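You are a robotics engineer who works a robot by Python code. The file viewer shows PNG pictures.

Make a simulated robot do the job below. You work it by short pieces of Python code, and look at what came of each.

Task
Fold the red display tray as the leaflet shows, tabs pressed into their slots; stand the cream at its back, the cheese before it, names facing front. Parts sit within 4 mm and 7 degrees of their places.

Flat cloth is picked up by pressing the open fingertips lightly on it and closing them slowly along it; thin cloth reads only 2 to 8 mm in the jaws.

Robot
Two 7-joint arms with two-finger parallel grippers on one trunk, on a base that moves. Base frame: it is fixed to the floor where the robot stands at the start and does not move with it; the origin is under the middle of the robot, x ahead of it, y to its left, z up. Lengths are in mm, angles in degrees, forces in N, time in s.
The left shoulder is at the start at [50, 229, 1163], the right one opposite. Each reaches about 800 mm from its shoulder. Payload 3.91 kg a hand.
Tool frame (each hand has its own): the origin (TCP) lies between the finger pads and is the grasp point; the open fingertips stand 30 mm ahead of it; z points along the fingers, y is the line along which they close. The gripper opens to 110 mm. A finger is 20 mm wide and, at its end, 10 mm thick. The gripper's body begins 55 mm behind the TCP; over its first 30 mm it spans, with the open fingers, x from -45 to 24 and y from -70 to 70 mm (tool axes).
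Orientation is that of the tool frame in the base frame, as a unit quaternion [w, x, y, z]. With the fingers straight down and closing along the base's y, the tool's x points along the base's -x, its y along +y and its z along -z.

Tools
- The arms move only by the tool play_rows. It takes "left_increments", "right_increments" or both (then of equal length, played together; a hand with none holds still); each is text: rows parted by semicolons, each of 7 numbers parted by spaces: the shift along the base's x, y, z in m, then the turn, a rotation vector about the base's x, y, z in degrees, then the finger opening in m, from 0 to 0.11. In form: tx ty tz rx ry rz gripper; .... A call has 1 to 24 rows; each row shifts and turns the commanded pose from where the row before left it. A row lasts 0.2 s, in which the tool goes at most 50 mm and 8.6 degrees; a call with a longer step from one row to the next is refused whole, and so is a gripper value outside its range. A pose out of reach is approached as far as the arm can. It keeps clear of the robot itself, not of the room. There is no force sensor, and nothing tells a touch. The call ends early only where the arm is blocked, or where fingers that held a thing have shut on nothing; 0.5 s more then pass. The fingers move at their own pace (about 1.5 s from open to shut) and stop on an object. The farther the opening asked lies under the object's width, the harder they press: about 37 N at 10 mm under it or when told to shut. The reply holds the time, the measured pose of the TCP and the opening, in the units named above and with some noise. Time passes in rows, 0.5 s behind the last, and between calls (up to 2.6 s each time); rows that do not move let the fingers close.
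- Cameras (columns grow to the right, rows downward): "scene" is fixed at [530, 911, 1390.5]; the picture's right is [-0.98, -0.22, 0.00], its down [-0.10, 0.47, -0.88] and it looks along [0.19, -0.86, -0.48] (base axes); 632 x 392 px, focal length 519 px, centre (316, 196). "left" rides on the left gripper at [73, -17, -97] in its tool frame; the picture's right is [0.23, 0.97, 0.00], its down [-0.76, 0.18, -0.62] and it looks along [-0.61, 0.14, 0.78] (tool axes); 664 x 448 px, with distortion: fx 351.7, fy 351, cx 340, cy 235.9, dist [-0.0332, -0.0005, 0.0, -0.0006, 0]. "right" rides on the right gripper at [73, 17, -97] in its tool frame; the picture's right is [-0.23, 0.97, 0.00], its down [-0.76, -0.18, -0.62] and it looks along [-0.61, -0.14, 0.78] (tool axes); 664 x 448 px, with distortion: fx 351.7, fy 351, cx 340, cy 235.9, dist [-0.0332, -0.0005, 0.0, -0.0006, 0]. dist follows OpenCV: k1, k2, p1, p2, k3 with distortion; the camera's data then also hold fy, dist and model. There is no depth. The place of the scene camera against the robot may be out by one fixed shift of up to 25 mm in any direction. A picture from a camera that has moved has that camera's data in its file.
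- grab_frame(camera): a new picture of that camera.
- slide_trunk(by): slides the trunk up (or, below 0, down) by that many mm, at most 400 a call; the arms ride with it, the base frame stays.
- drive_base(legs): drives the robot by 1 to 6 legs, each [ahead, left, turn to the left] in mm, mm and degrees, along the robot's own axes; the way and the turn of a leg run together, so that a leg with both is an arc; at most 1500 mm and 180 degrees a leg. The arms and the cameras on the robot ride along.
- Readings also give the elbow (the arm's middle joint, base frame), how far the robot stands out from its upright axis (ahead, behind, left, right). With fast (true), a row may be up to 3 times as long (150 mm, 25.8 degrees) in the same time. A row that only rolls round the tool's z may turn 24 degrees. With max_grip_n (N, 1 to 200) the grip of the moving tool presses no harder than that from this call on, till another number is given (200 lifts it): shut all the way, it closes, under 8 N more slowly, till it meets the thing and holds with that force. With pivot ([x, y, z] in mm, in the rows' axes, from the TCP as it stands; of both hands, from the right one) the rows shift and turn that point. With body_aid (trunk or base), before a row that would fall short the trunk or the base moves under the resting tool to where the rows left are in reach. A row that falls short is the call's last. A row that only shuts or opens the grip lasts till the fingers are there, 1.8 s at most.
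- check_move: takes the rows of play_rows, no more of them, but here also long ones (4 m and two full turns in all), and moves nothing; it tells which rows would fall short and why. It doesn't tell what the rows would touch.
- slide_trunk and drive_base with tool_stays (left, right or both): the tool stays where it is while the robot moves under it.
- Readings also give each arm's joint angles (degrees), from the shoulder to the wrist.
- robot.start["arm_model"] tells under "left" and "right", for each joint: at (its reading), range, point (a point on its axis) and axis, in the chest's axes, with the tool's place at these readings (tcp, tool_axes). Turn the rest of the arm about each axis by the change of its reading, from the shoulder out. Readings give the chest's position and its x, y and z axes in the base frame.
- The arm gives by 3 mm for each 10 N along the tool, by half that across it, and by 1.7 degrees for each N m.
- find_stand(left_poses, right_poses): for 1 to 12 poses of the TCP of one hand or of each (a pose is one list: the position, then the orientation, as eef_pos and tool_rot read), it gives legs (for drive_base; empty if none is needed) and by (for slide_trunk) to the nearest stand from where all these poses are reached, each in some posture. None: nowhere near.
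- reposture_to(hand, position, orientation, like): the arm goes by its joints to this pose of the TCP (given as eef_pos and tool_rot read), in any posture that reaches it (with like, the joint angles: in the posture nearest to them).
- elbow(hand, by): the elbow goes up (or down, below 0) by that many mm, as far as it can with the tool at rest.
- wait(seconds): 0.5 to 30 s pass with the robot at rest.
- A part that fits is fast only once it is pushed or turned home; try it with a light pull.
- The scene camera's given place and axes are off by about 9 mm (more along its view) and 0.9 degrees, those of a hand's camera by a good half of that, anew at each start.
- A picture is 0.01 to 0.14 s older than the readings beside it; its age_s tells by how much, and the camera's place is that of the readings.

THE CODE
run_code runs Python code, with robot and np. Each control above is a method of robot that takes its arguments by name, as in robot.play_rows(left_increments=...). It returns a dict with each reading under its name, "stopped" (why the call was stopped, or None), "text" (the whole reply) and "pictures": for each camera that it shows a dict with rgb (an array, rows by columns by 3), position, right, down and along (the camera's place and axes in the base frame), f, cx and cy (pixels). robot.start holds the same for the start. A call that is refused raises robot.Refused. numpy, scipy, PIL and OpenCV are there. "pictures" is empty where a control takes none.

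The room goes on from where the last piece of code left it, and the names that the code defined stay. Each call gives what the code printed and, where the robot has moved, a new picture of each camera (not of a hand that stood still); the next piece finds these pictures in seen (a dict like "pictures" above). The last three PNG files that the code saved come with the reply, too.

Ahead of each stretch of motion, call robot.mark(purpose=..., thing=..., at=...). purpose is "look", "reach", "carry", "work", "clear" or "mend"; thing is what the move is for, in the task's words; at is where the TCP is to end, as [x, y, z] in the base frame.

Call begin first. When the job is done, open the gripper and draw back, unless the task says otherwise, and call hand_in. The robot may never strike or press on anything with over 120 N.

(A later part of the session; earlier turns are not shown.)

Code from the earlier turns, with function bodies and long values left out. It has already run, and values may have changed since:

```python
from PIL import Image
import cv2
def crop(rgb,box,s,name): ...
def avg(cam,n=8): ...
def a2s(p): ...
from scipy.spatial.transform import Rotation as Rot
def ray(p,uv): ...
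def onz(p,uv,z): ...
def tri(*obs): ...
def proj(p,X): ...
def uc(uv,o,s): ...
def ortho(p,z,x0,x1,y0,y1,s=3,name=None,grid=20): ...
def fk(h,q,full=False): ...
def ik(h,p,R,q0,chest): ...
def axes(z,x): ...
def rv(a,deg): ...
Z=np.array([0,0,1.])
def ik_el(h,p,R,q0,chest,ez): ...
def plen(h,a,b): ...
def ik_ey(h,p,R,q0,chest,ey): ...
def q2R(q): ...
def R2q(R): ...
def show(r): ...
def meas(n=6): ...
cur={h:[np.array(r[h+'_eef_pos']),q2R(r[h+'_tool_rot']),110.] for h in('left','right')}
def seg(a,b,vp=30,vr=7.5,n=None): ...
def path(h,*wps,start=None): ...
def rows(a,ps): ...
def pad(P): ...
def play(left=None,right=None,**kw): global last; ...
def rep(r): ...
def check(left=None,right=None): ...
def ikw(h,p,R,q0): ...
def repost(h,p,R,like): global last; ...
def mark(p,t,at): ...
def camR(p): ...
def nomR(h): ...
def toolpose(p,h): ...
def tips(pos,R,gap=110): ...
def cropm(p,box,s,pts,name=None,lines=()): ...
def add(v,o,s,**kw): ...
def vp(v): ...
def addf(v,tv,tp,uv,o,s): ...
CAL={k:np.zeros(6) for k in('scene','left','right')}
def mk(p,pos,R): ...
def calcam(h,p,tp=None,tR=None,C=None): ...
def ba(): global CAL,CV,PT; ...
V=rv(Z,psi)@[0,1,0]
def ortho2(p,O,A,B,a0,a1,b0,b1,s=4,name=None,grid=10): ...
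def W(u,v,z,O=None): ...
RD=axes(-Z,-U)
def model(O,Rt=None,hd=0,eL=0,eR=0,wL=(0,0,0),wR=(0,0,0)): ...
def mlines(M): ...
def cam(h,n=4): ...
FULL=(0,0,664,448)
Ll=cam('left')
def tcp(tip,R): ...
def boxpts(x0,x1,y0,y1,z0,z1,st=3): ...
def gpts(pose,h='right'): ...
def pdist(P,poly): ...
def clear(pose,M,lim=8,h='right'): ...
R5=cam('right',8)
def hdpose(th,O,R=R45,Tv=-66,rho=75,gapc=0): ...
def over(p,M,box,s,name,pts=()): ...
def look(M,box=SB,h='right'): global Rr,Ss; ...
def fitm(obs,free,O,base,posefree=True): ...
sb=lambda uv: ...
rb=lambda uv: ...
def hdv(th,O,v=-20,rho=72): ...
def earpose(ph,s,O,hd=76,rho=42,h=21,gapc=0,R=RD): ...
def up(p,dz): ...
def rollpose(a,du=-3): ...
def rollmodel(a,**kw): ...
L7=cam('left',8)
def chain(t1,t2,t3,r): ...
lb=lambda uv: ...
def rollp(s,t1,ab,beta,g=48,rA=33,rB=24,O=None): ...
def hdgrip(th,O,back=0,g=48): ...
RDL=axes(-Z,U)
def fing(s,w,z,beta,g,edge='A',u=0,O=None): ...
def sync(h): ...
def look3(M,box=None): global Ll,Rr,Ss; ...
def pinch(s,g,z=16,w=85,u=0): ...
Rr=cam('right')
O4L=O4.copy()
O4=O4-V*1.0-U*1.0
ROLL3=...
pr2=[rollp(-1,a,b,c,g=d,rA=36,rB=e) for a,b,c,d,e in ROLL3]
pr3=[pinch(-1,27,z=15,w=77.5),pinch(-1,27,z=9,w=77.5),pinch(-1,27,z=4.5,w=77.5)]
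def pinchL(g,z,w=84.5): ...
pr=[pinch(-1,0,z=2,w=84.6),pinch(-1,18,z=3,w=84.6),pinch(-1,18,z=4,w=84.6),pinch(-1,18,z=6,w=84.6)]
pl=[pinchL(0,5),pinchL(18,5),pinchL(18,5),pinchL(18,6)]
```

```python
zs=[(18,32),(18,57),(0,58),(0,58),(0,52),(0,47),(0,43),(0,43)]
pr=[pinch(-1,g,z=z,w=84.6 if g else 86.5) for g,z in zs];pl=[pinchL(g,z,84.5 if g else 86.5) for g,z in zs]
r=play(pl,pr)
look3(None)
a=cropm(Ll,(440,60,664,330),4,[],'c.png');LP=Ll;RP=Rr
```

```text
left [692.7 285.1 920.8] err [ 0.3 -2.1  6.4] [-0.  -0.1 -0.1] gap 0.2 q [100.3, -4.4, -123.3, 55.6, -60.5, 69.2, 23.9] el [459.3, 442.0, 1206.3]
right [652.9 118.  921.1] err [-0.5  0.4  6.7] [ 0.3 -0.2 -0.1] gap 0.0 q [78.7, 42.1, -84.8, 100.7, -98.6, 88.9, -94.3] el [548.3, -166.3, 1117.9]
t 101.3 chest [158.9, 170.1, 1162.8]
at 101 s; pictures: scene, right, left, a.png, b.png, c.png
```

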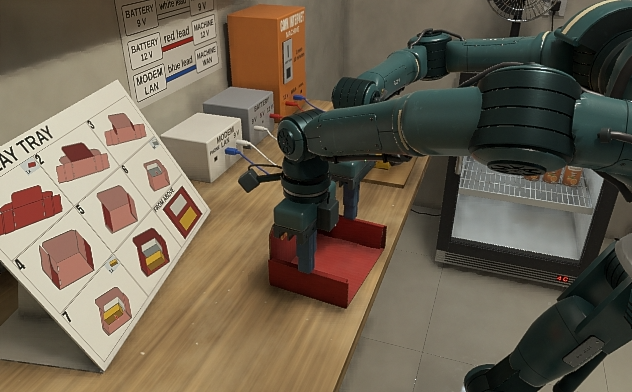

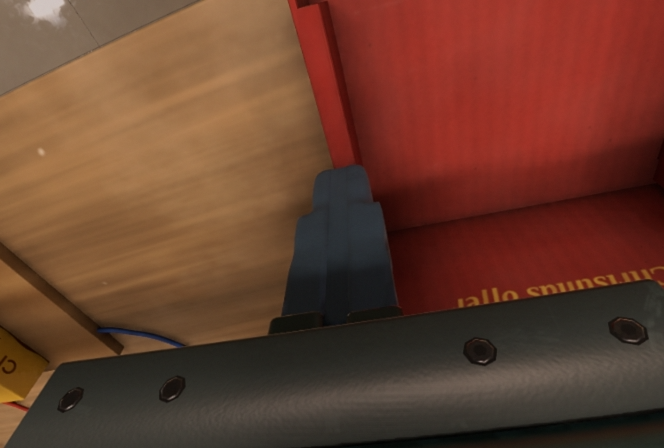

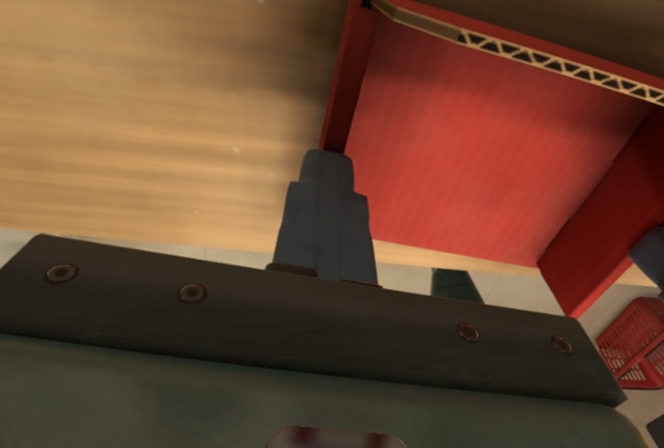

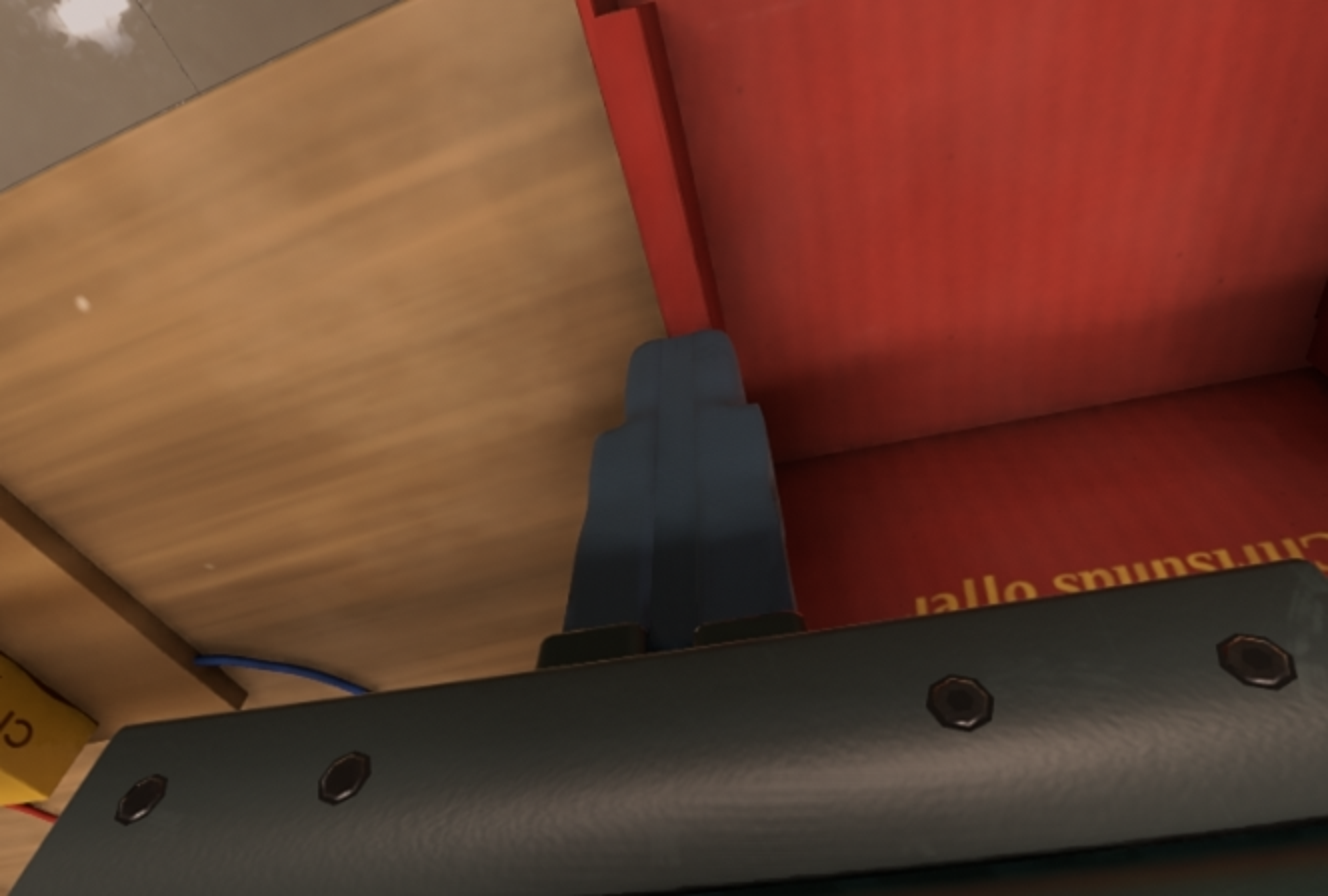

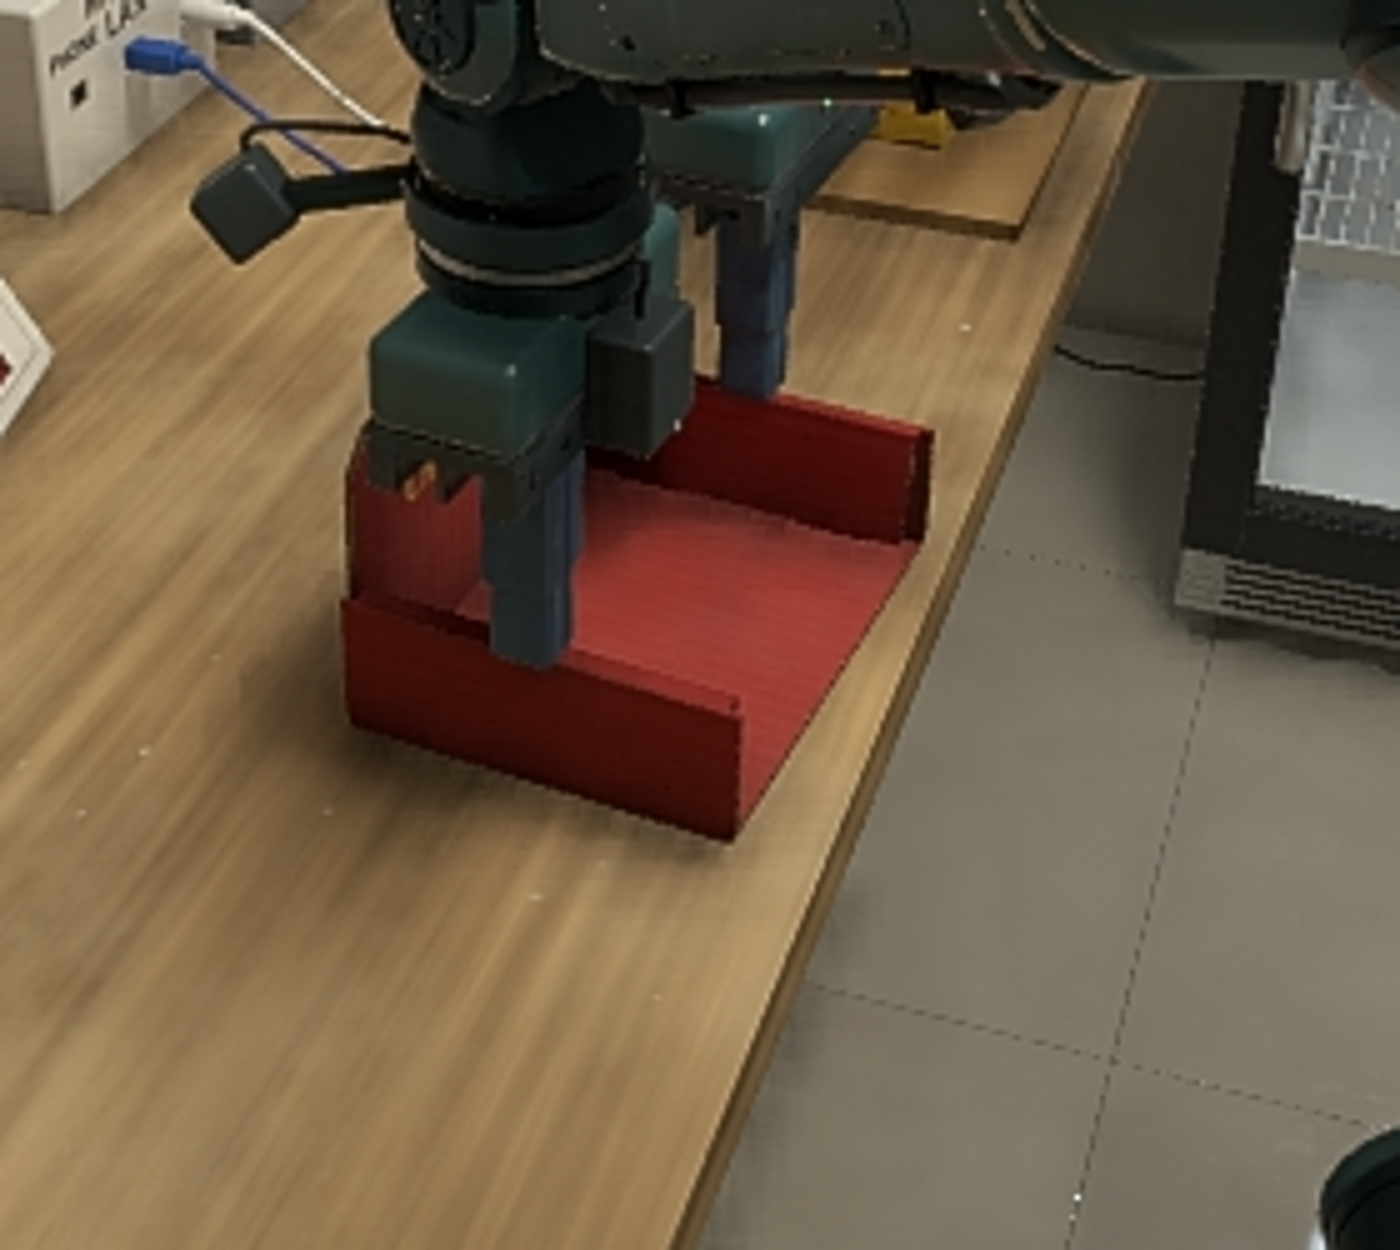

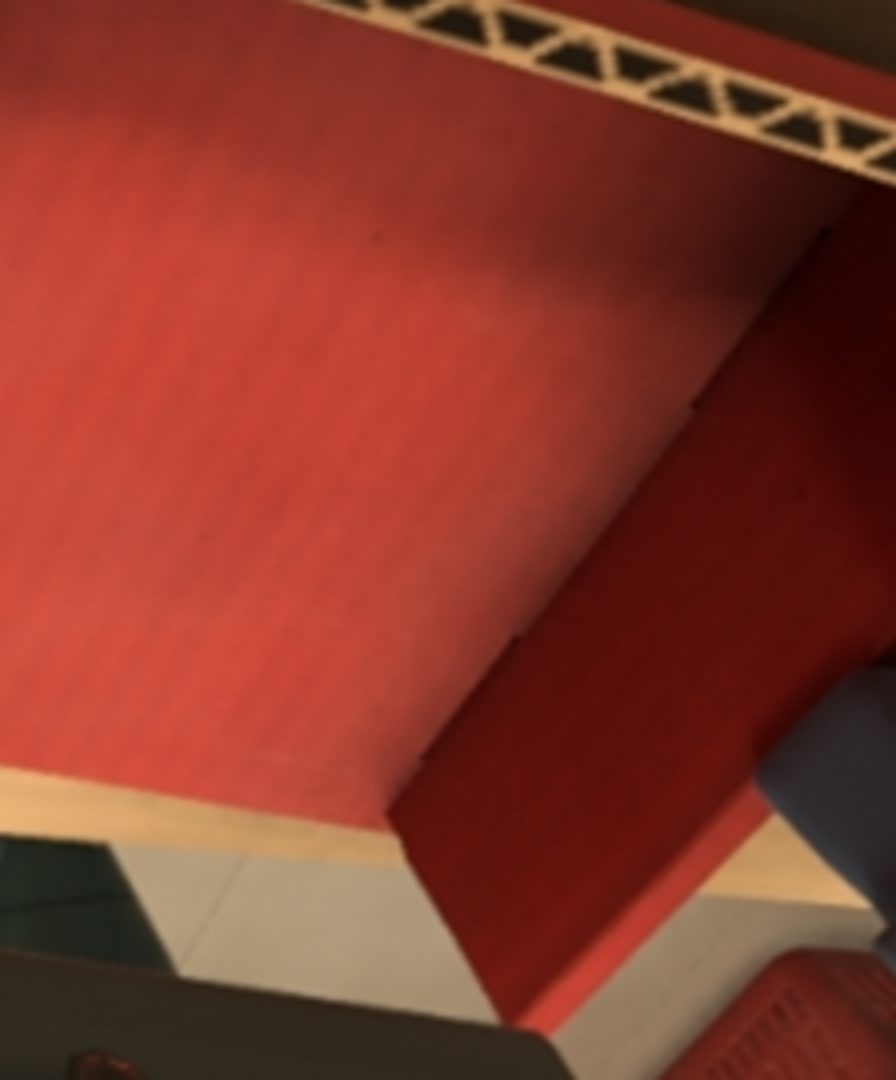

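```python
def und(p,uv):
    o,d=ray(p,uv);return np.array([d@p['right'],d@p['down']])/(d@p['along'])
def rectify(p,c,Wd=180,D=135,s=4,m=12):
    # c: back-left, back-right, front-right, front-left
    H=cv2.getPerspectiveTransform(np.float32([(0,0),(Wd,0),(Wd,D),(0,D)]),np.float32([und(p,u) for u in c]))
    X,Y=np.meshgrid(np.arange(-m,Wd+m,1/s),np.arange(-m,D+m,1/s));q=np.stack([X,Y,np.ones_like(X)],-1)@H.T;q/=q[...,2:]
    uv=proj(p,p['position']+q@camR(p).T*100).astype(np.float32)
    return cv2.remap(p['rgb'],uv[...,0],uv[...,1],cv2.INTER_CUBIC)
A=rectify(CV['R3'],[uc(u,(335,140),8) for u in[(663,551),(198,551),(220,141),(694,169)]])
Image.fromarray(A).save('a.png')
cropm(L7,(200,0,300,90),10,[],'b.png');cropm(R5,(400,215,530,325),9,[],'c.png');
```

```text
at 101 s; pictures: a.png, b.png, c.png
```

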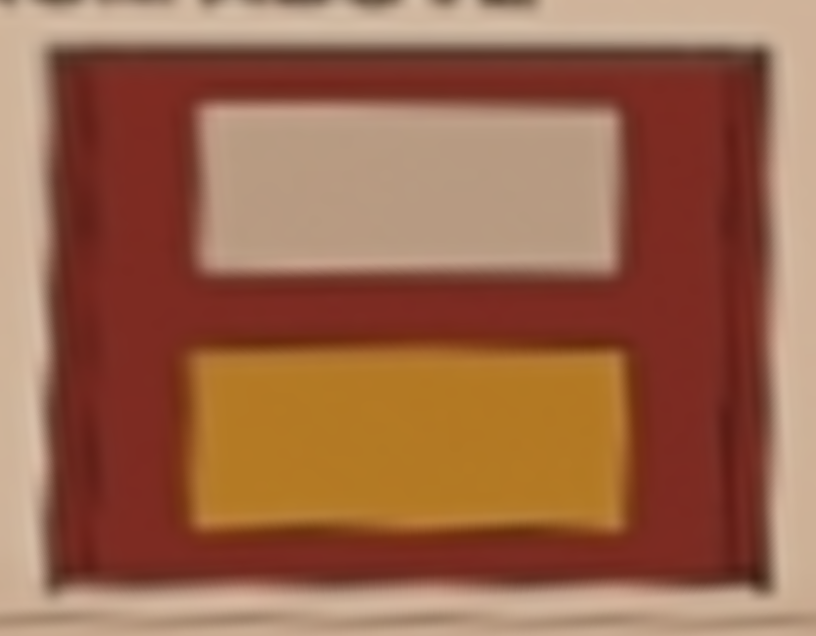

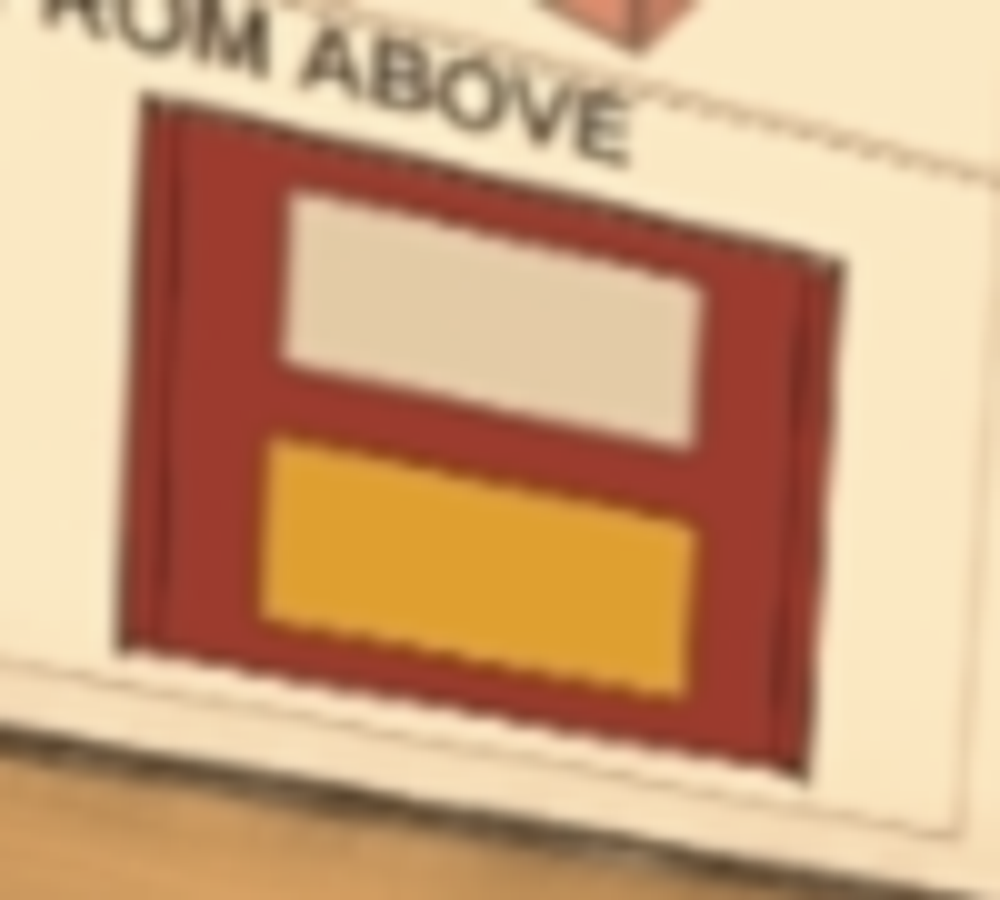

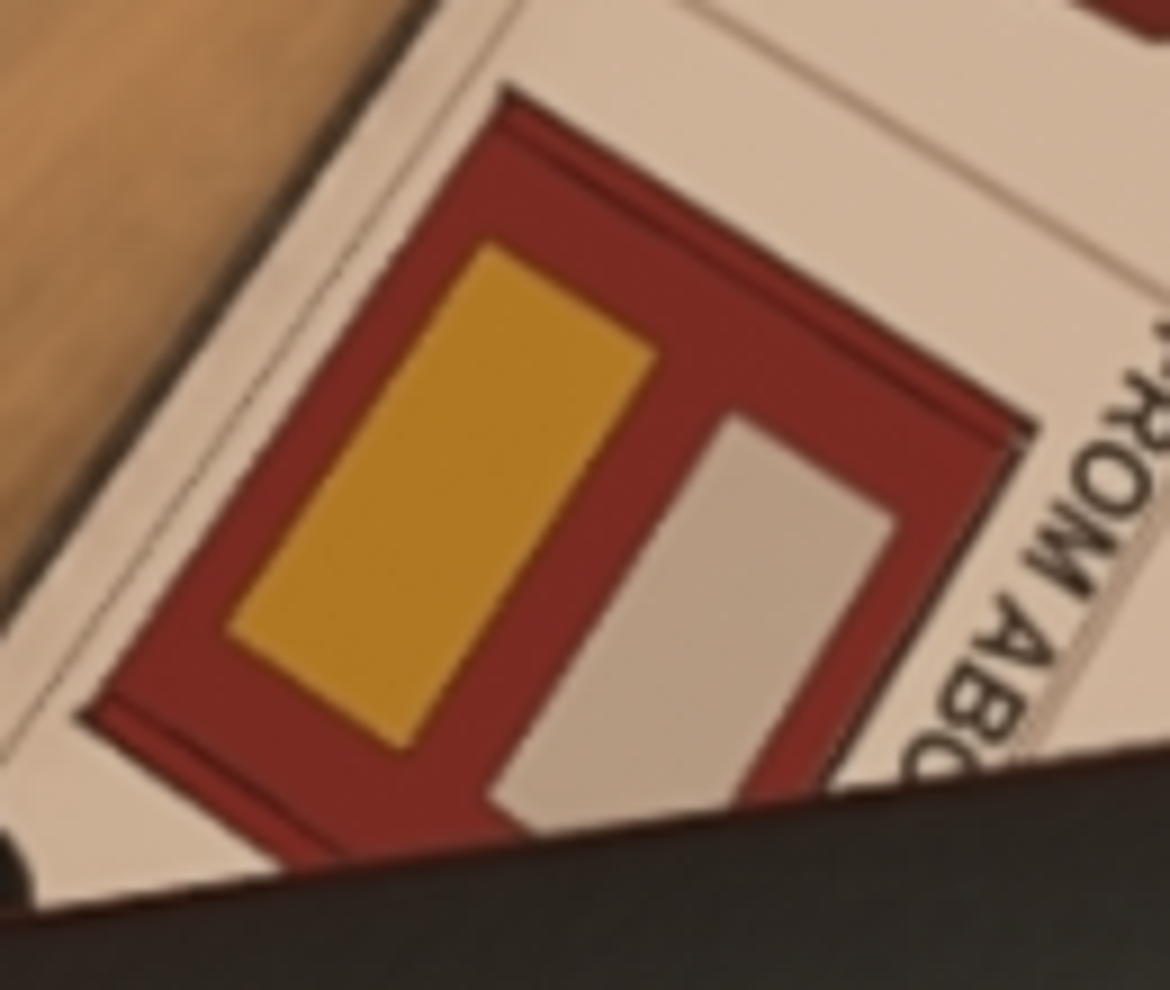

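```python
def planview(p,c,pts):
    H=cv2.getPerspectiveTransform(np.float32([und(p,u) for u in c]),np.float32([(67.8,90),(67.8,-90),(-67.8,-90),(-67.8,90)]))
    q=cv2.perspectiveTransform(np.float32([[und(p,u) for u in pts]]),H)[0];return q.mean(0),q.T
f7=lambda L:[uc(u,(200,0),10) for u in L];c7=f7([(142,92),(847,261),(808,785),(114,657)])
print(planview(L7,c7,f7([(291,189),(706,288),(694,452),(280,360)])));print(planview(L7,c7,f7([(269,435),(698,526),(686,697),(259,617)])))
def packpose(P):
    P=np.array(P);d=P[2]+P[3]-P[0]-P[1];return P.mean(0),np.degrees(np.arctan2(d[1],d[0])),np.linalg.norm(d)/2,np.linalg.norm(P[1]+P[2]-P[0]-P[3])/2
CM=packpose([PT['m%d'%i] for i in range(4)]);CK=packpose([PT['k%d'%i] for i in range(4)]);print(CM,CK)
Rcm=rv(Z,CM[1])@axes(-Z,[0,1,0])
pr=path('right',(cur['right'][0]+Z*22,None,0,dict(n=1)),(cur['right'][0]+Z*50-V*30,rv(Z,-7)@RD,110,dict(n=1)),(CM[0]+Z*58,Rcm,110,dict(n=11)))
pl=path('left',(cur['left'][0]+Z*22,None,0,dict(n=1)),([470,400,1010],RDL,110,dict(n=9)))
check(pl,pr)
mark("reach","cream",CM[0]+Z*8)
r=play(pl,pr)
Rr=cam('right');Ss=cam('scene',8);SE=Ss
cropm(Rr,FULL,2,[PT['m%d'%i] for i in range(4)]+[PT['k%d'%i] for i in range(4)],'a.png')
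MT=lambda O,Rt=None:model(O,Rt,hd=90,eR=90,eL=90,wL=(90,90,90),wR=(90,90,90))
cropm(Ss,(250,170,410,320),8,[],'b.png');
```

```text
(array([32.2,  0.2], dtype=float32), array([[ 53.1,  52.7,  11.2,  11.7],
       [ 53.2, -53.1, -52.9,  53.5]], dtype=float32))
(array([-29.2,  -0. ], dtype=float32), array([[ -6.9,  -7.2, -51.1, -51.5],
       [ 55.2, -55.3, -55.3,  55.3]], dtype=float32))
(array([ 614.6, -264.8,  907. ]), np.float64(-12.113489396948717), np.float64(104.29353239992693), np.float64(40.57713286628621)) (array([ 660.7, -206.8,  884.4]), np.float64(-10.221682408943296), np.float64(108.76559009371925), np.float64(44.08729275140059))
every row is in reach
left [ 470.2  400.  1009.8] err [ 0.2  0.  -0.2] [ 0.   0.  -0.2] gap 109.7 q [129.7, 36.4, -126.9, 124.1, -68.2, 65.2, 45.0] el [307.6, 623.2, 1316.5]
right [ 614.3 -263.2  964.5] err [-0.3  1.6 -0.5] [-0.1 -0.1 -0.1] gap 110.1 q [77.8, 97.9, -80.5, 102.3, -88.9, 87.0, -58.7] el [324.2, -344.3, 1169.3]
t 104.5 chest [162.1, 171.8, 1161.4]
at 104 s; pictures: scene, right, left, a.png, b.png
```

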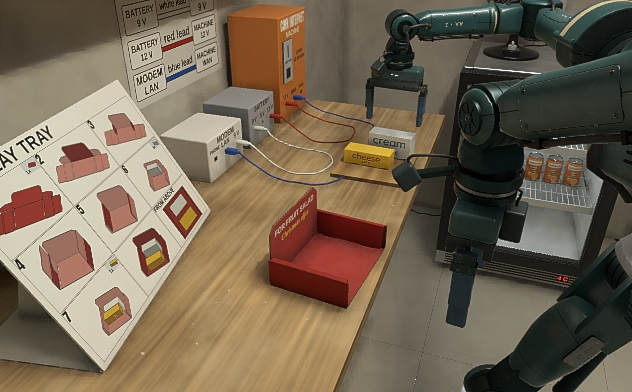

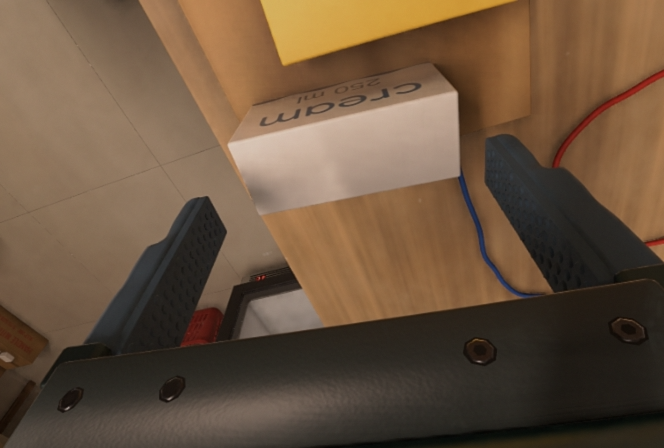

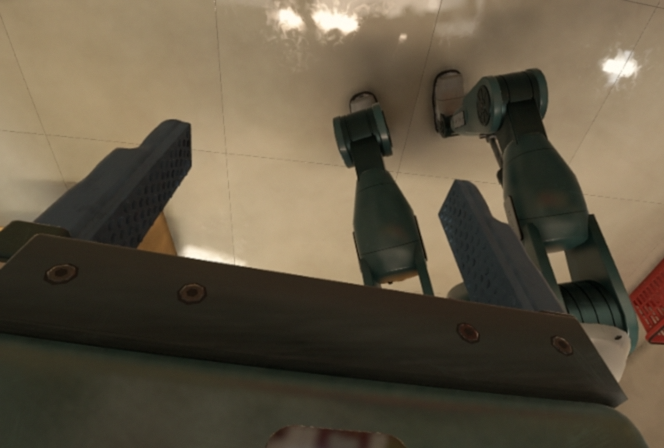

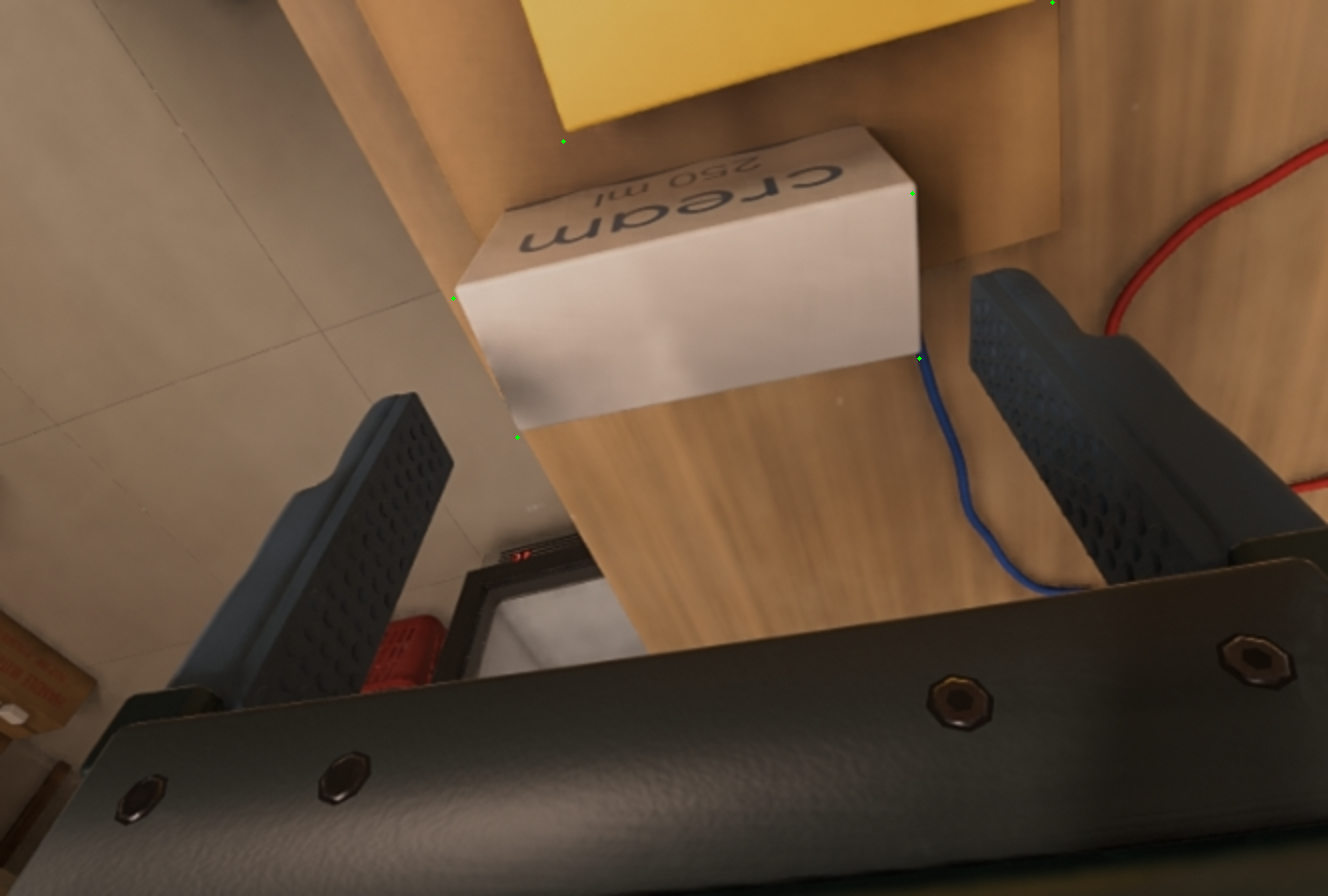

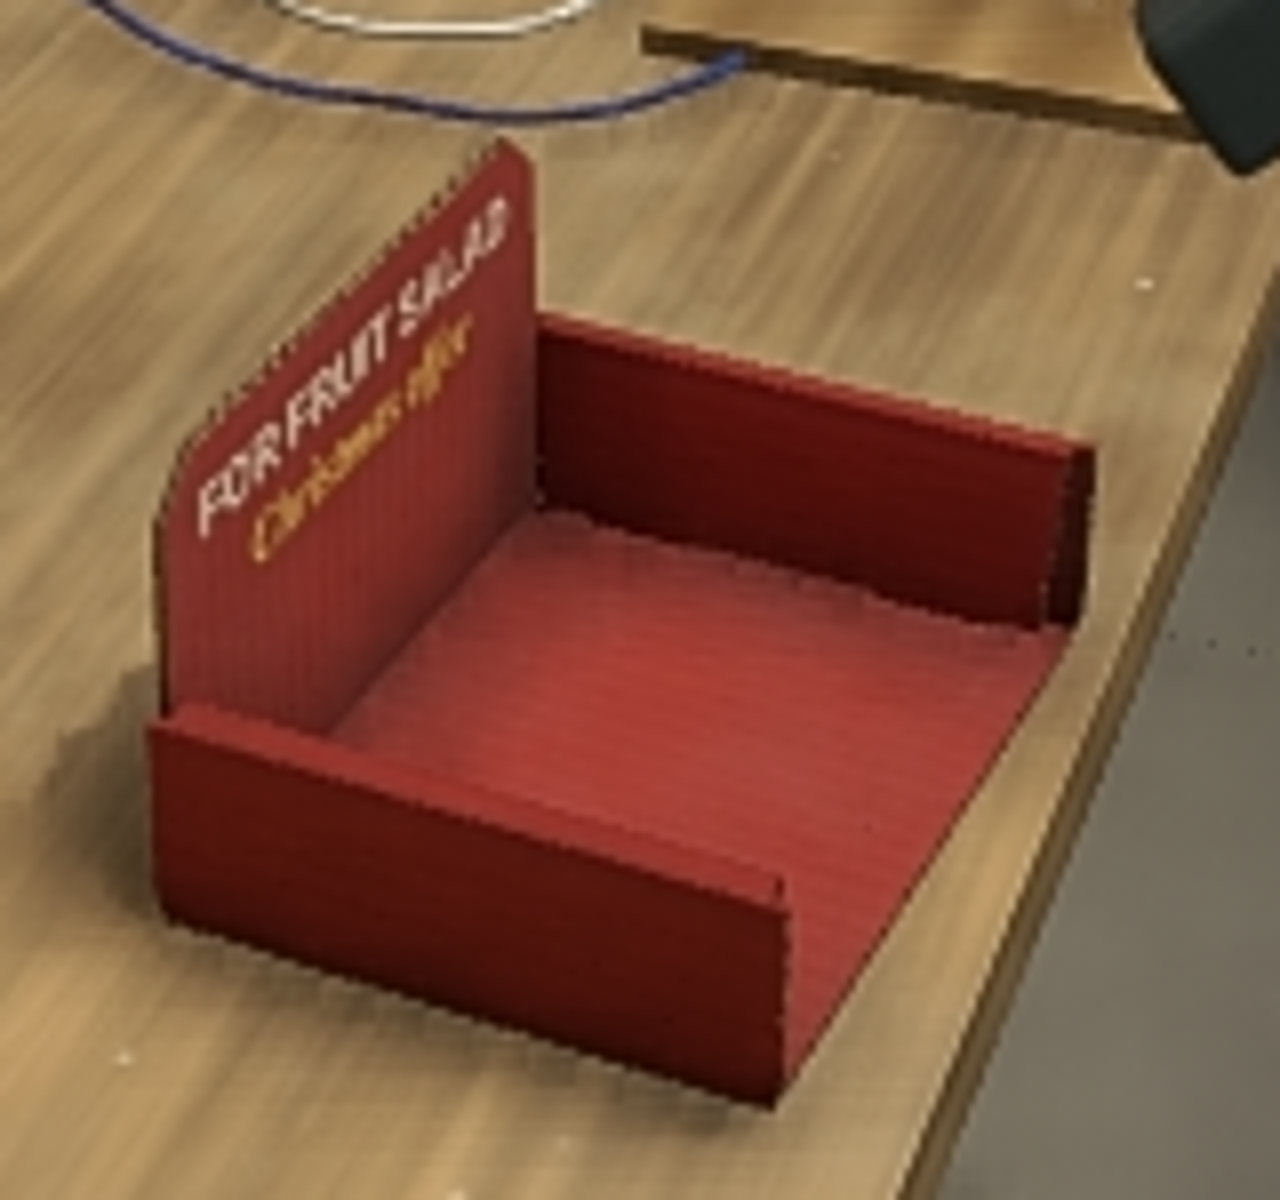

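```python
np.set_printoptions(precision=2,suppress=True)
Rr=cam('right',8);Ss=cam('scene',8)
cropm(Rr,FULL,2,[PT[k] for k in ['m0','m1','m2','m3','k0','k1','k2','k3']],'a.png')
cropm(Rr,(200,40,500,250),4,[],'b.png')
Image.fromarray(Ss['rgb']).resize((1264,784),Image.BICUBIC).save('c.png')
print(toolpose(Rr,'right'))
```

```text
(array([ 613.04, -261.51,  961.56]), array([[ 0.21,  0.98,  0.  ],
       [ 0.98, -0.21,  0.  ],
       [ 0.  ,  0.  , -1.  ]]))
at 104 s; pictures: a.png, b.png, c.png
```

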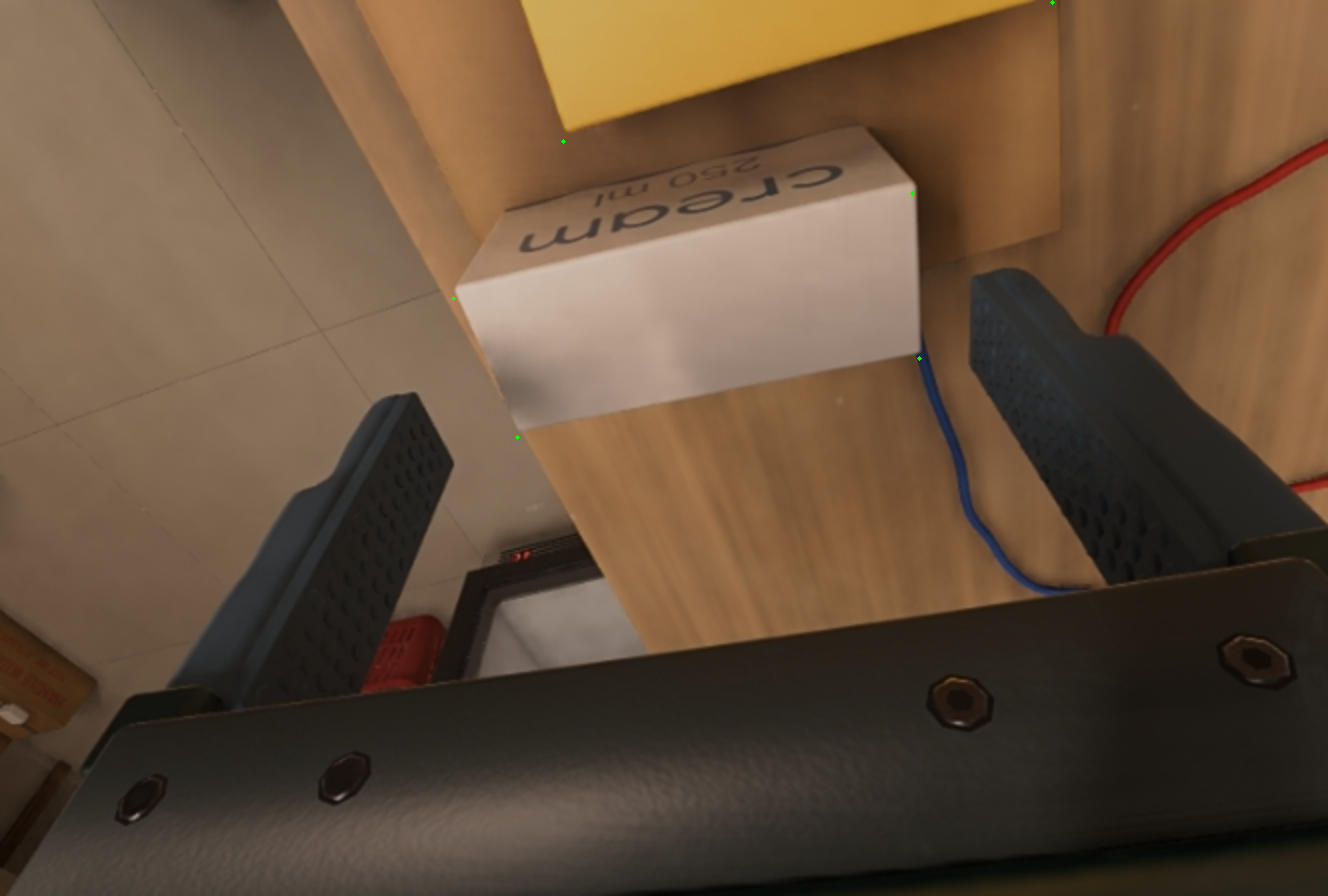

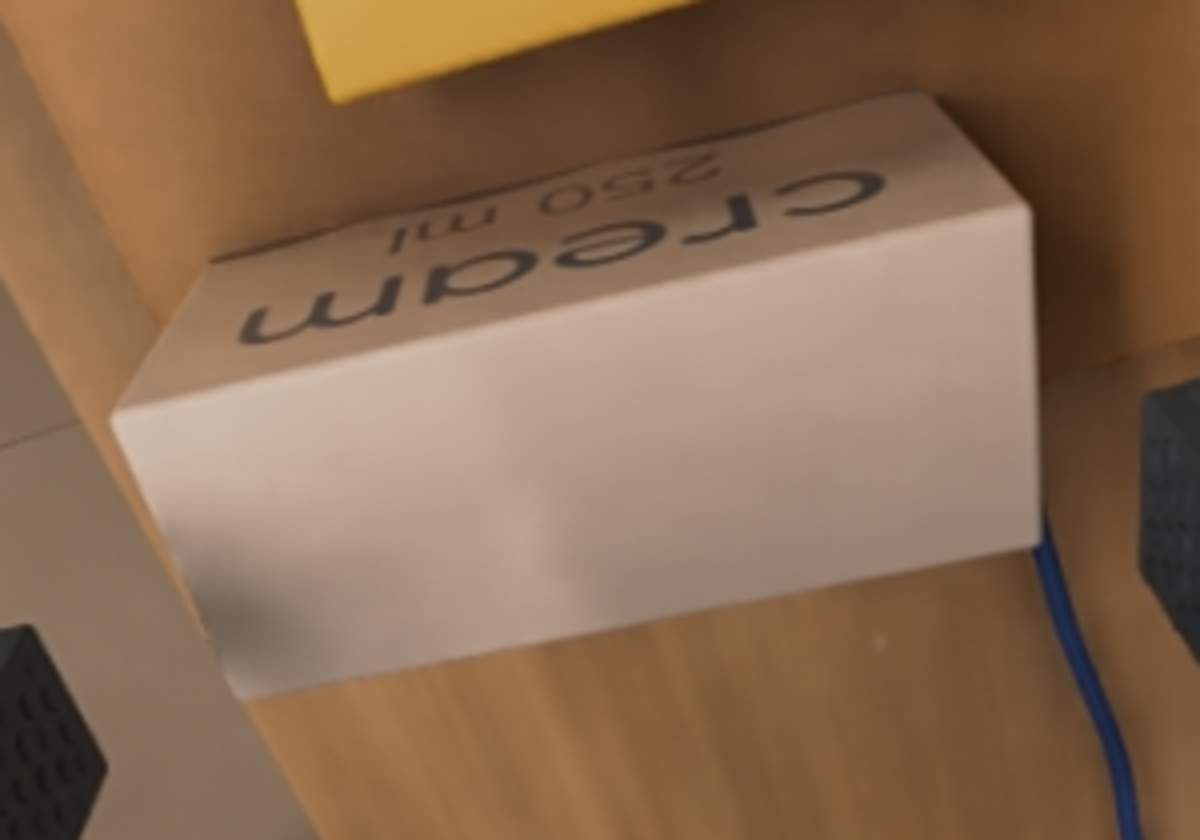

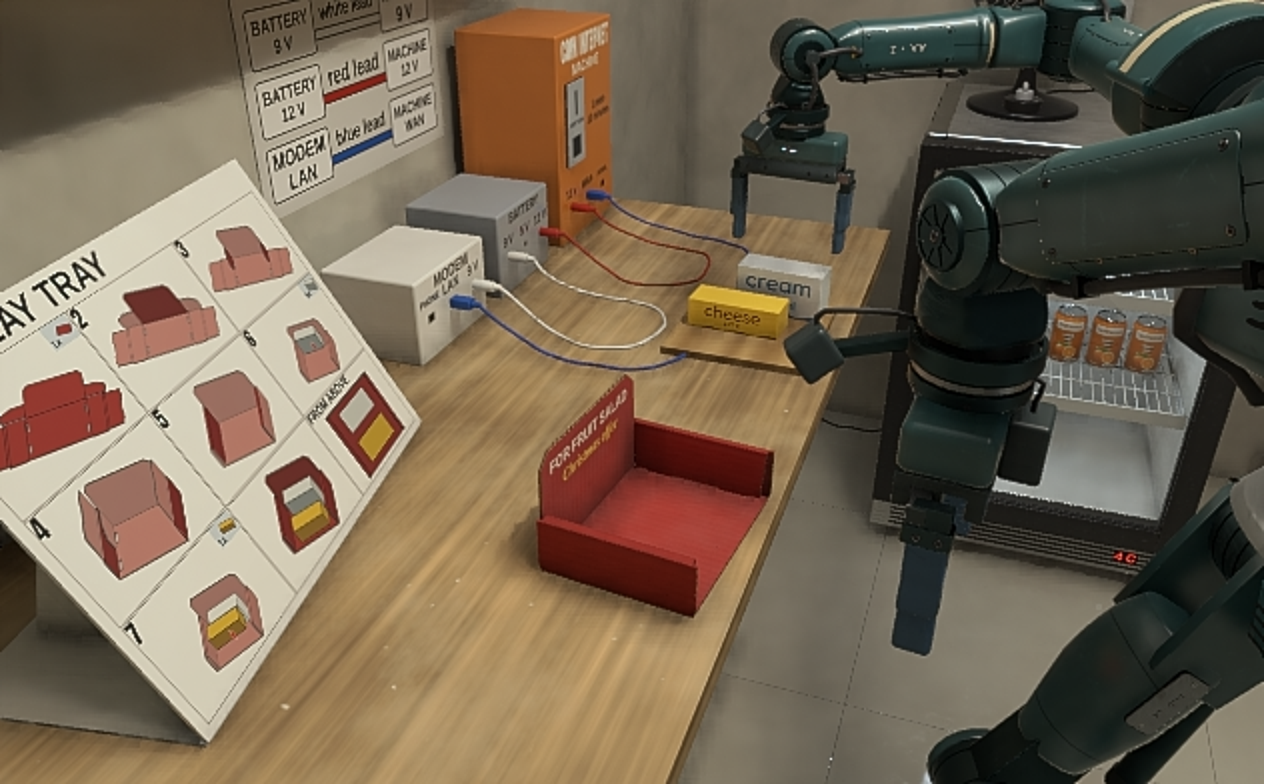

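```python
from scipy.optimize import least_squares
f4=lambda uv:uc(uv,(200,40),4)
obs=[f4(x) for x in [(239,701),(111,417),(1033,208),(1040,545),(210,260),(932,92)]]
raw=avg('right',1);tp,tR=toolpose(raw,'right');print('tool by cam',tp,tR, 'cmd',cur['right'][0])
for z in (905,907,909):
    P=[onz(Rr,o,z) for o in obs[:4]];pp=packpose(P);print(z,pp,'in tool',tR.T@(pp[0]-tp))
# fingertips
for uv,nm in [((416,392),'a'),((454,463),'b'),((972,277),'c'),((971,368),'d')]:
    o,d=ray(Rr,rb(uv));o=tR.T@(o-tp);d=tR.T@d
    print(nm,o+d*(30-o[2])/d[2])
def boxpts(c,hd,L,D,H):
    a=np.array([np.cos(np.radians(hd)),np.sin(np.radians(hd)),0]);b=np.cross(Z,a)
    T=[c-a*L/2-b*D/2,c-a*L/2+b*D/2,c+a*L/2+b*D/2,c+a*L/2-b*D/2]
    return np.array(T+[t-Z*H for t in T])
def res(x):
    B=boxpts(np.array([x[0],x[1],907]),*x[2:6])
    return (proj(Rr,B[[0,1,2,3,5,6]])-np.array(obs)).ravel()
s=least_squares(res,[614,-263,-12,104,40,56]);print(s.x,s.fun)
B=boxpts(np.array([s.x[0],s.x[1],907]),*s.x[2:6])
cropm(Ss,(320,100,440,200),10,list(B)+list(boxpts(CK[0],CK[1],CK[2],CK[3],33.5))+[tp+tR@np.array([x,y,30]) for x in(-10,10) for y in(-55,55)],'a.png')
print(CAL)
```

```text
tool by cam [ 614.5  -262.14  964.1 ] [[ 0.21  0.98  0.  ]
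 [ 0.98 -0.21  0.  ]
 [ 0.    0.   -1.  ]] cmd [ 614.57 -264.76  965.01]
905 (array([ 615.57, -264.03,  905.  ]), np.float64(-12.263789715896198), np.float64(104.93696955898321), np.float64(41.3502706229247)) in tool [-1.77  1.4  59.1 ]
907 (array([ 615.96, -263.12,  907.  ]), np.float64(-12.263789715896209), np.float64(103.57308621238556), np.float64(40.8128342388083)) in tool [-0.8   1.58 57.1 ]
909 (array([ 616.34, -262.21,  909.  ]), np.float64(-12.26378971589621), np.float64(102.2092028657879), np.float64(40.275397854691924)) in tool [ 0.18  1.77 55.1 ]
a [  9.76 -56.06  30.  ]
b [ -9.49 -56.2   30.  ]
c [ 9.64 56.44 30.  ]
d [-10.42  56.65  30.  ]
[ 616.15 -263.16  -12.44  103.58   40.81   54.16] [ 0.21 -0.3   0.33 -0.41  0.36  0.32  0.59  0.16 -0.73  0.38 -1.04 -0.16]
{'scene': array([ 10.76,  -0.22, -18.9 ,  -0.28,   0.17,  -0.23]), 'left': array([ 0.11,  4.97, -7.75, -0.23,  0.5 ,  0.19]), 'right': array([ 0.13, -1.52,  2.42,  0.09, -0.03, -0.07])}
at 104 s; pictures: a.png
```

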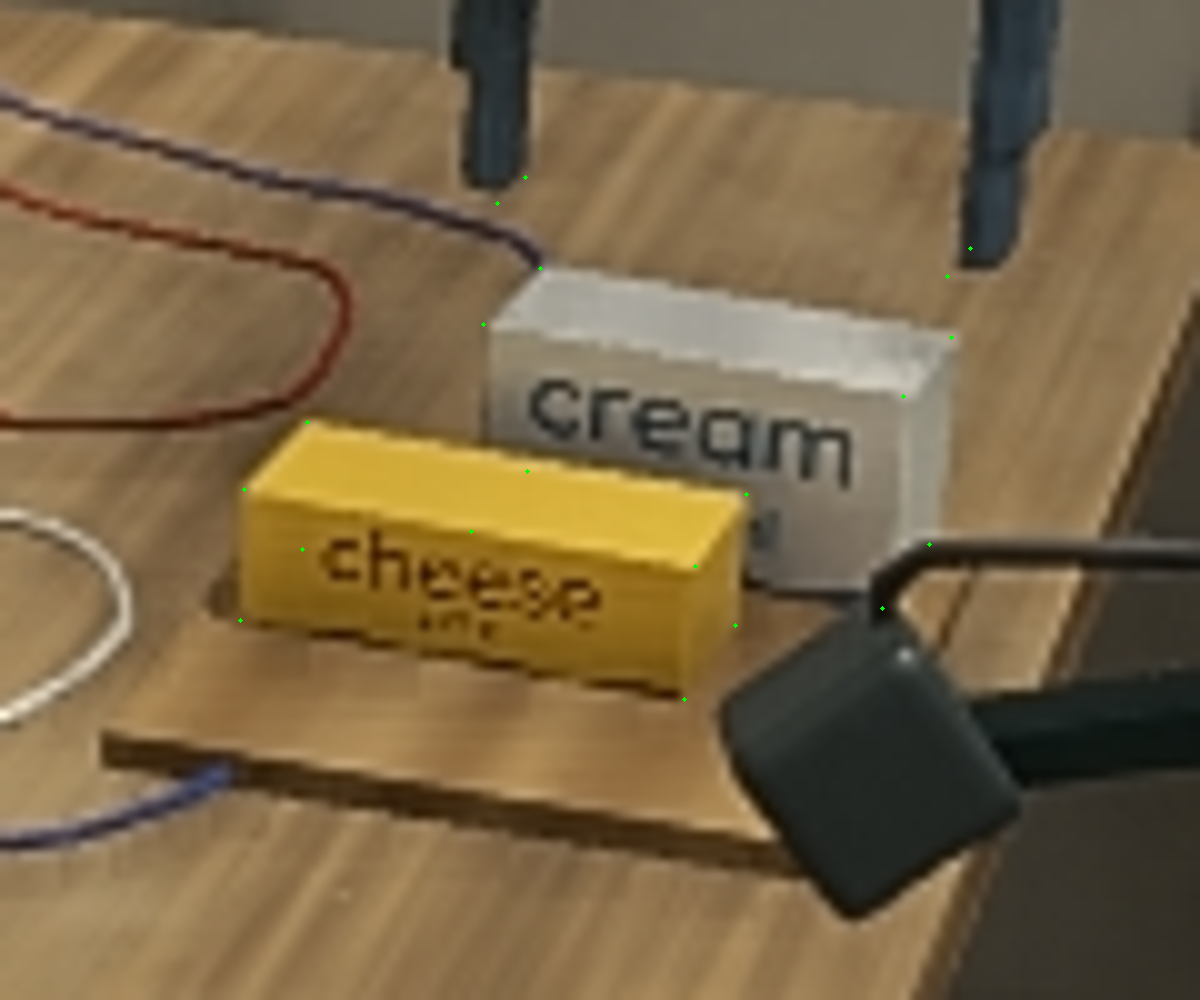

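```python
def tcam(h,n=8):
    # calibrated picture in the tool frame
    return calcam(h,avg(h,n),np.zeros(3),np.eye(3))
def meanpose(h,n=12):
    ps=[toolpose(robot.grab_frame(camera=h)['pictures'][h],h) for i in range(n)]
    return np.mean([p[0] for p in ps],0),Rot.from_matrix([p[1] for p in ps]).mean().as_matrix(),np.std([p[0] for p in ps],0)
T=tcam('right')
mp=meanpose('right');print(mp,cur['right'][0])
for uv,nm in [((416,392),'a'),((454,463),'b'),((972,277),'c'),((971,368),'d')]:
    print(nm,onz(T,rb(uv),30))
for z in (55,57,58,60):
    P=np.array([onz(T,o,z) for o in obs[:4]]);print(z,P.mean(0),P[:,1],P[:,0])
```

```text
(array([ 614.5 , -262.14,  964.1 ]), array([[ 0.21,  0.98,  0.  ],
       [ 0.98, -0.21,  0.  ],
       [ 0.  ,  0.  , -1.  ]]), array([0., 0., 0.])) [ 614.57 -264.76  965.01]
a [  9.77 -56.06  30.  ]
b [ -9.48 -56.2   30.  ]
c [ 9.63 56.44 30.  ]
d [-10.43  56.65  30.  ]
55 [ 0.23  1.76 55.  ] [-49.4  -49.23  52.97  52.69] [-19.89  20.42  20.33 -19.96]
57 [-0.75  1.57 57.  ] [-50.27 -50.1   53.47  53.19] [-21.13  19.71  19.62 -21.2 ]
58 [-1.24  1.48 58.  ] [-50.7  -50.53  53.72  53.43] [-21.75  19.36  19.27 -21.83]
60 [-2.21  1.3  60.  ] [-51.57 -51.4   54.22  53.93] [-23.    18.66  18.57 -23.07]
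at 104 s; pictures: none, as the robot has not moved
```

```python
p0=cur['right'][0]+Rcm@np.array([-0.6,1.4,0])
mark('reach','cream',p0-Z*50)
pr=path('right',(p0-Z*12,None,110,dict(n=1)),(p0-Z*42,None,110,dict(n=3)),(p0-Z*50,None,110,dict(n=2)),(None,None,110,dict(n=1)),(None,None,0,dict(n=1)))
r=play(right=pr,max_grip_n=18)
T=tcam('right');Ss=cam('scene')
cropm(T,FULL,2,[],'a.png');cropm(Ss,(320,100,440,200),10,list(B),'b.png');
```

```text
left [ 470.2  399.8 1009.8] err [ 0.2 -0.2 -0.2] [ 0.    0.   -0.24] gap 109.7 q [129.7, 36.4, -126.9, 124.1, -68.2, 65.1, 45.0] el [307.6, 623.2, 1316.5]
right [ 616.  -265.1  915.3] err [0.19 0.54 0.29] [-0.16  0.02 -0.07] gap 105.0 q [73.0, 96.6, -85.0, 100.8, -90.5, 78.0, -58.8] el [331.6, -341.8, 1167.3]
t 106.6 chest [162.1, 171.6, 1161.4]
at 107 s; pictures: scene, right, a.png, b.png
```

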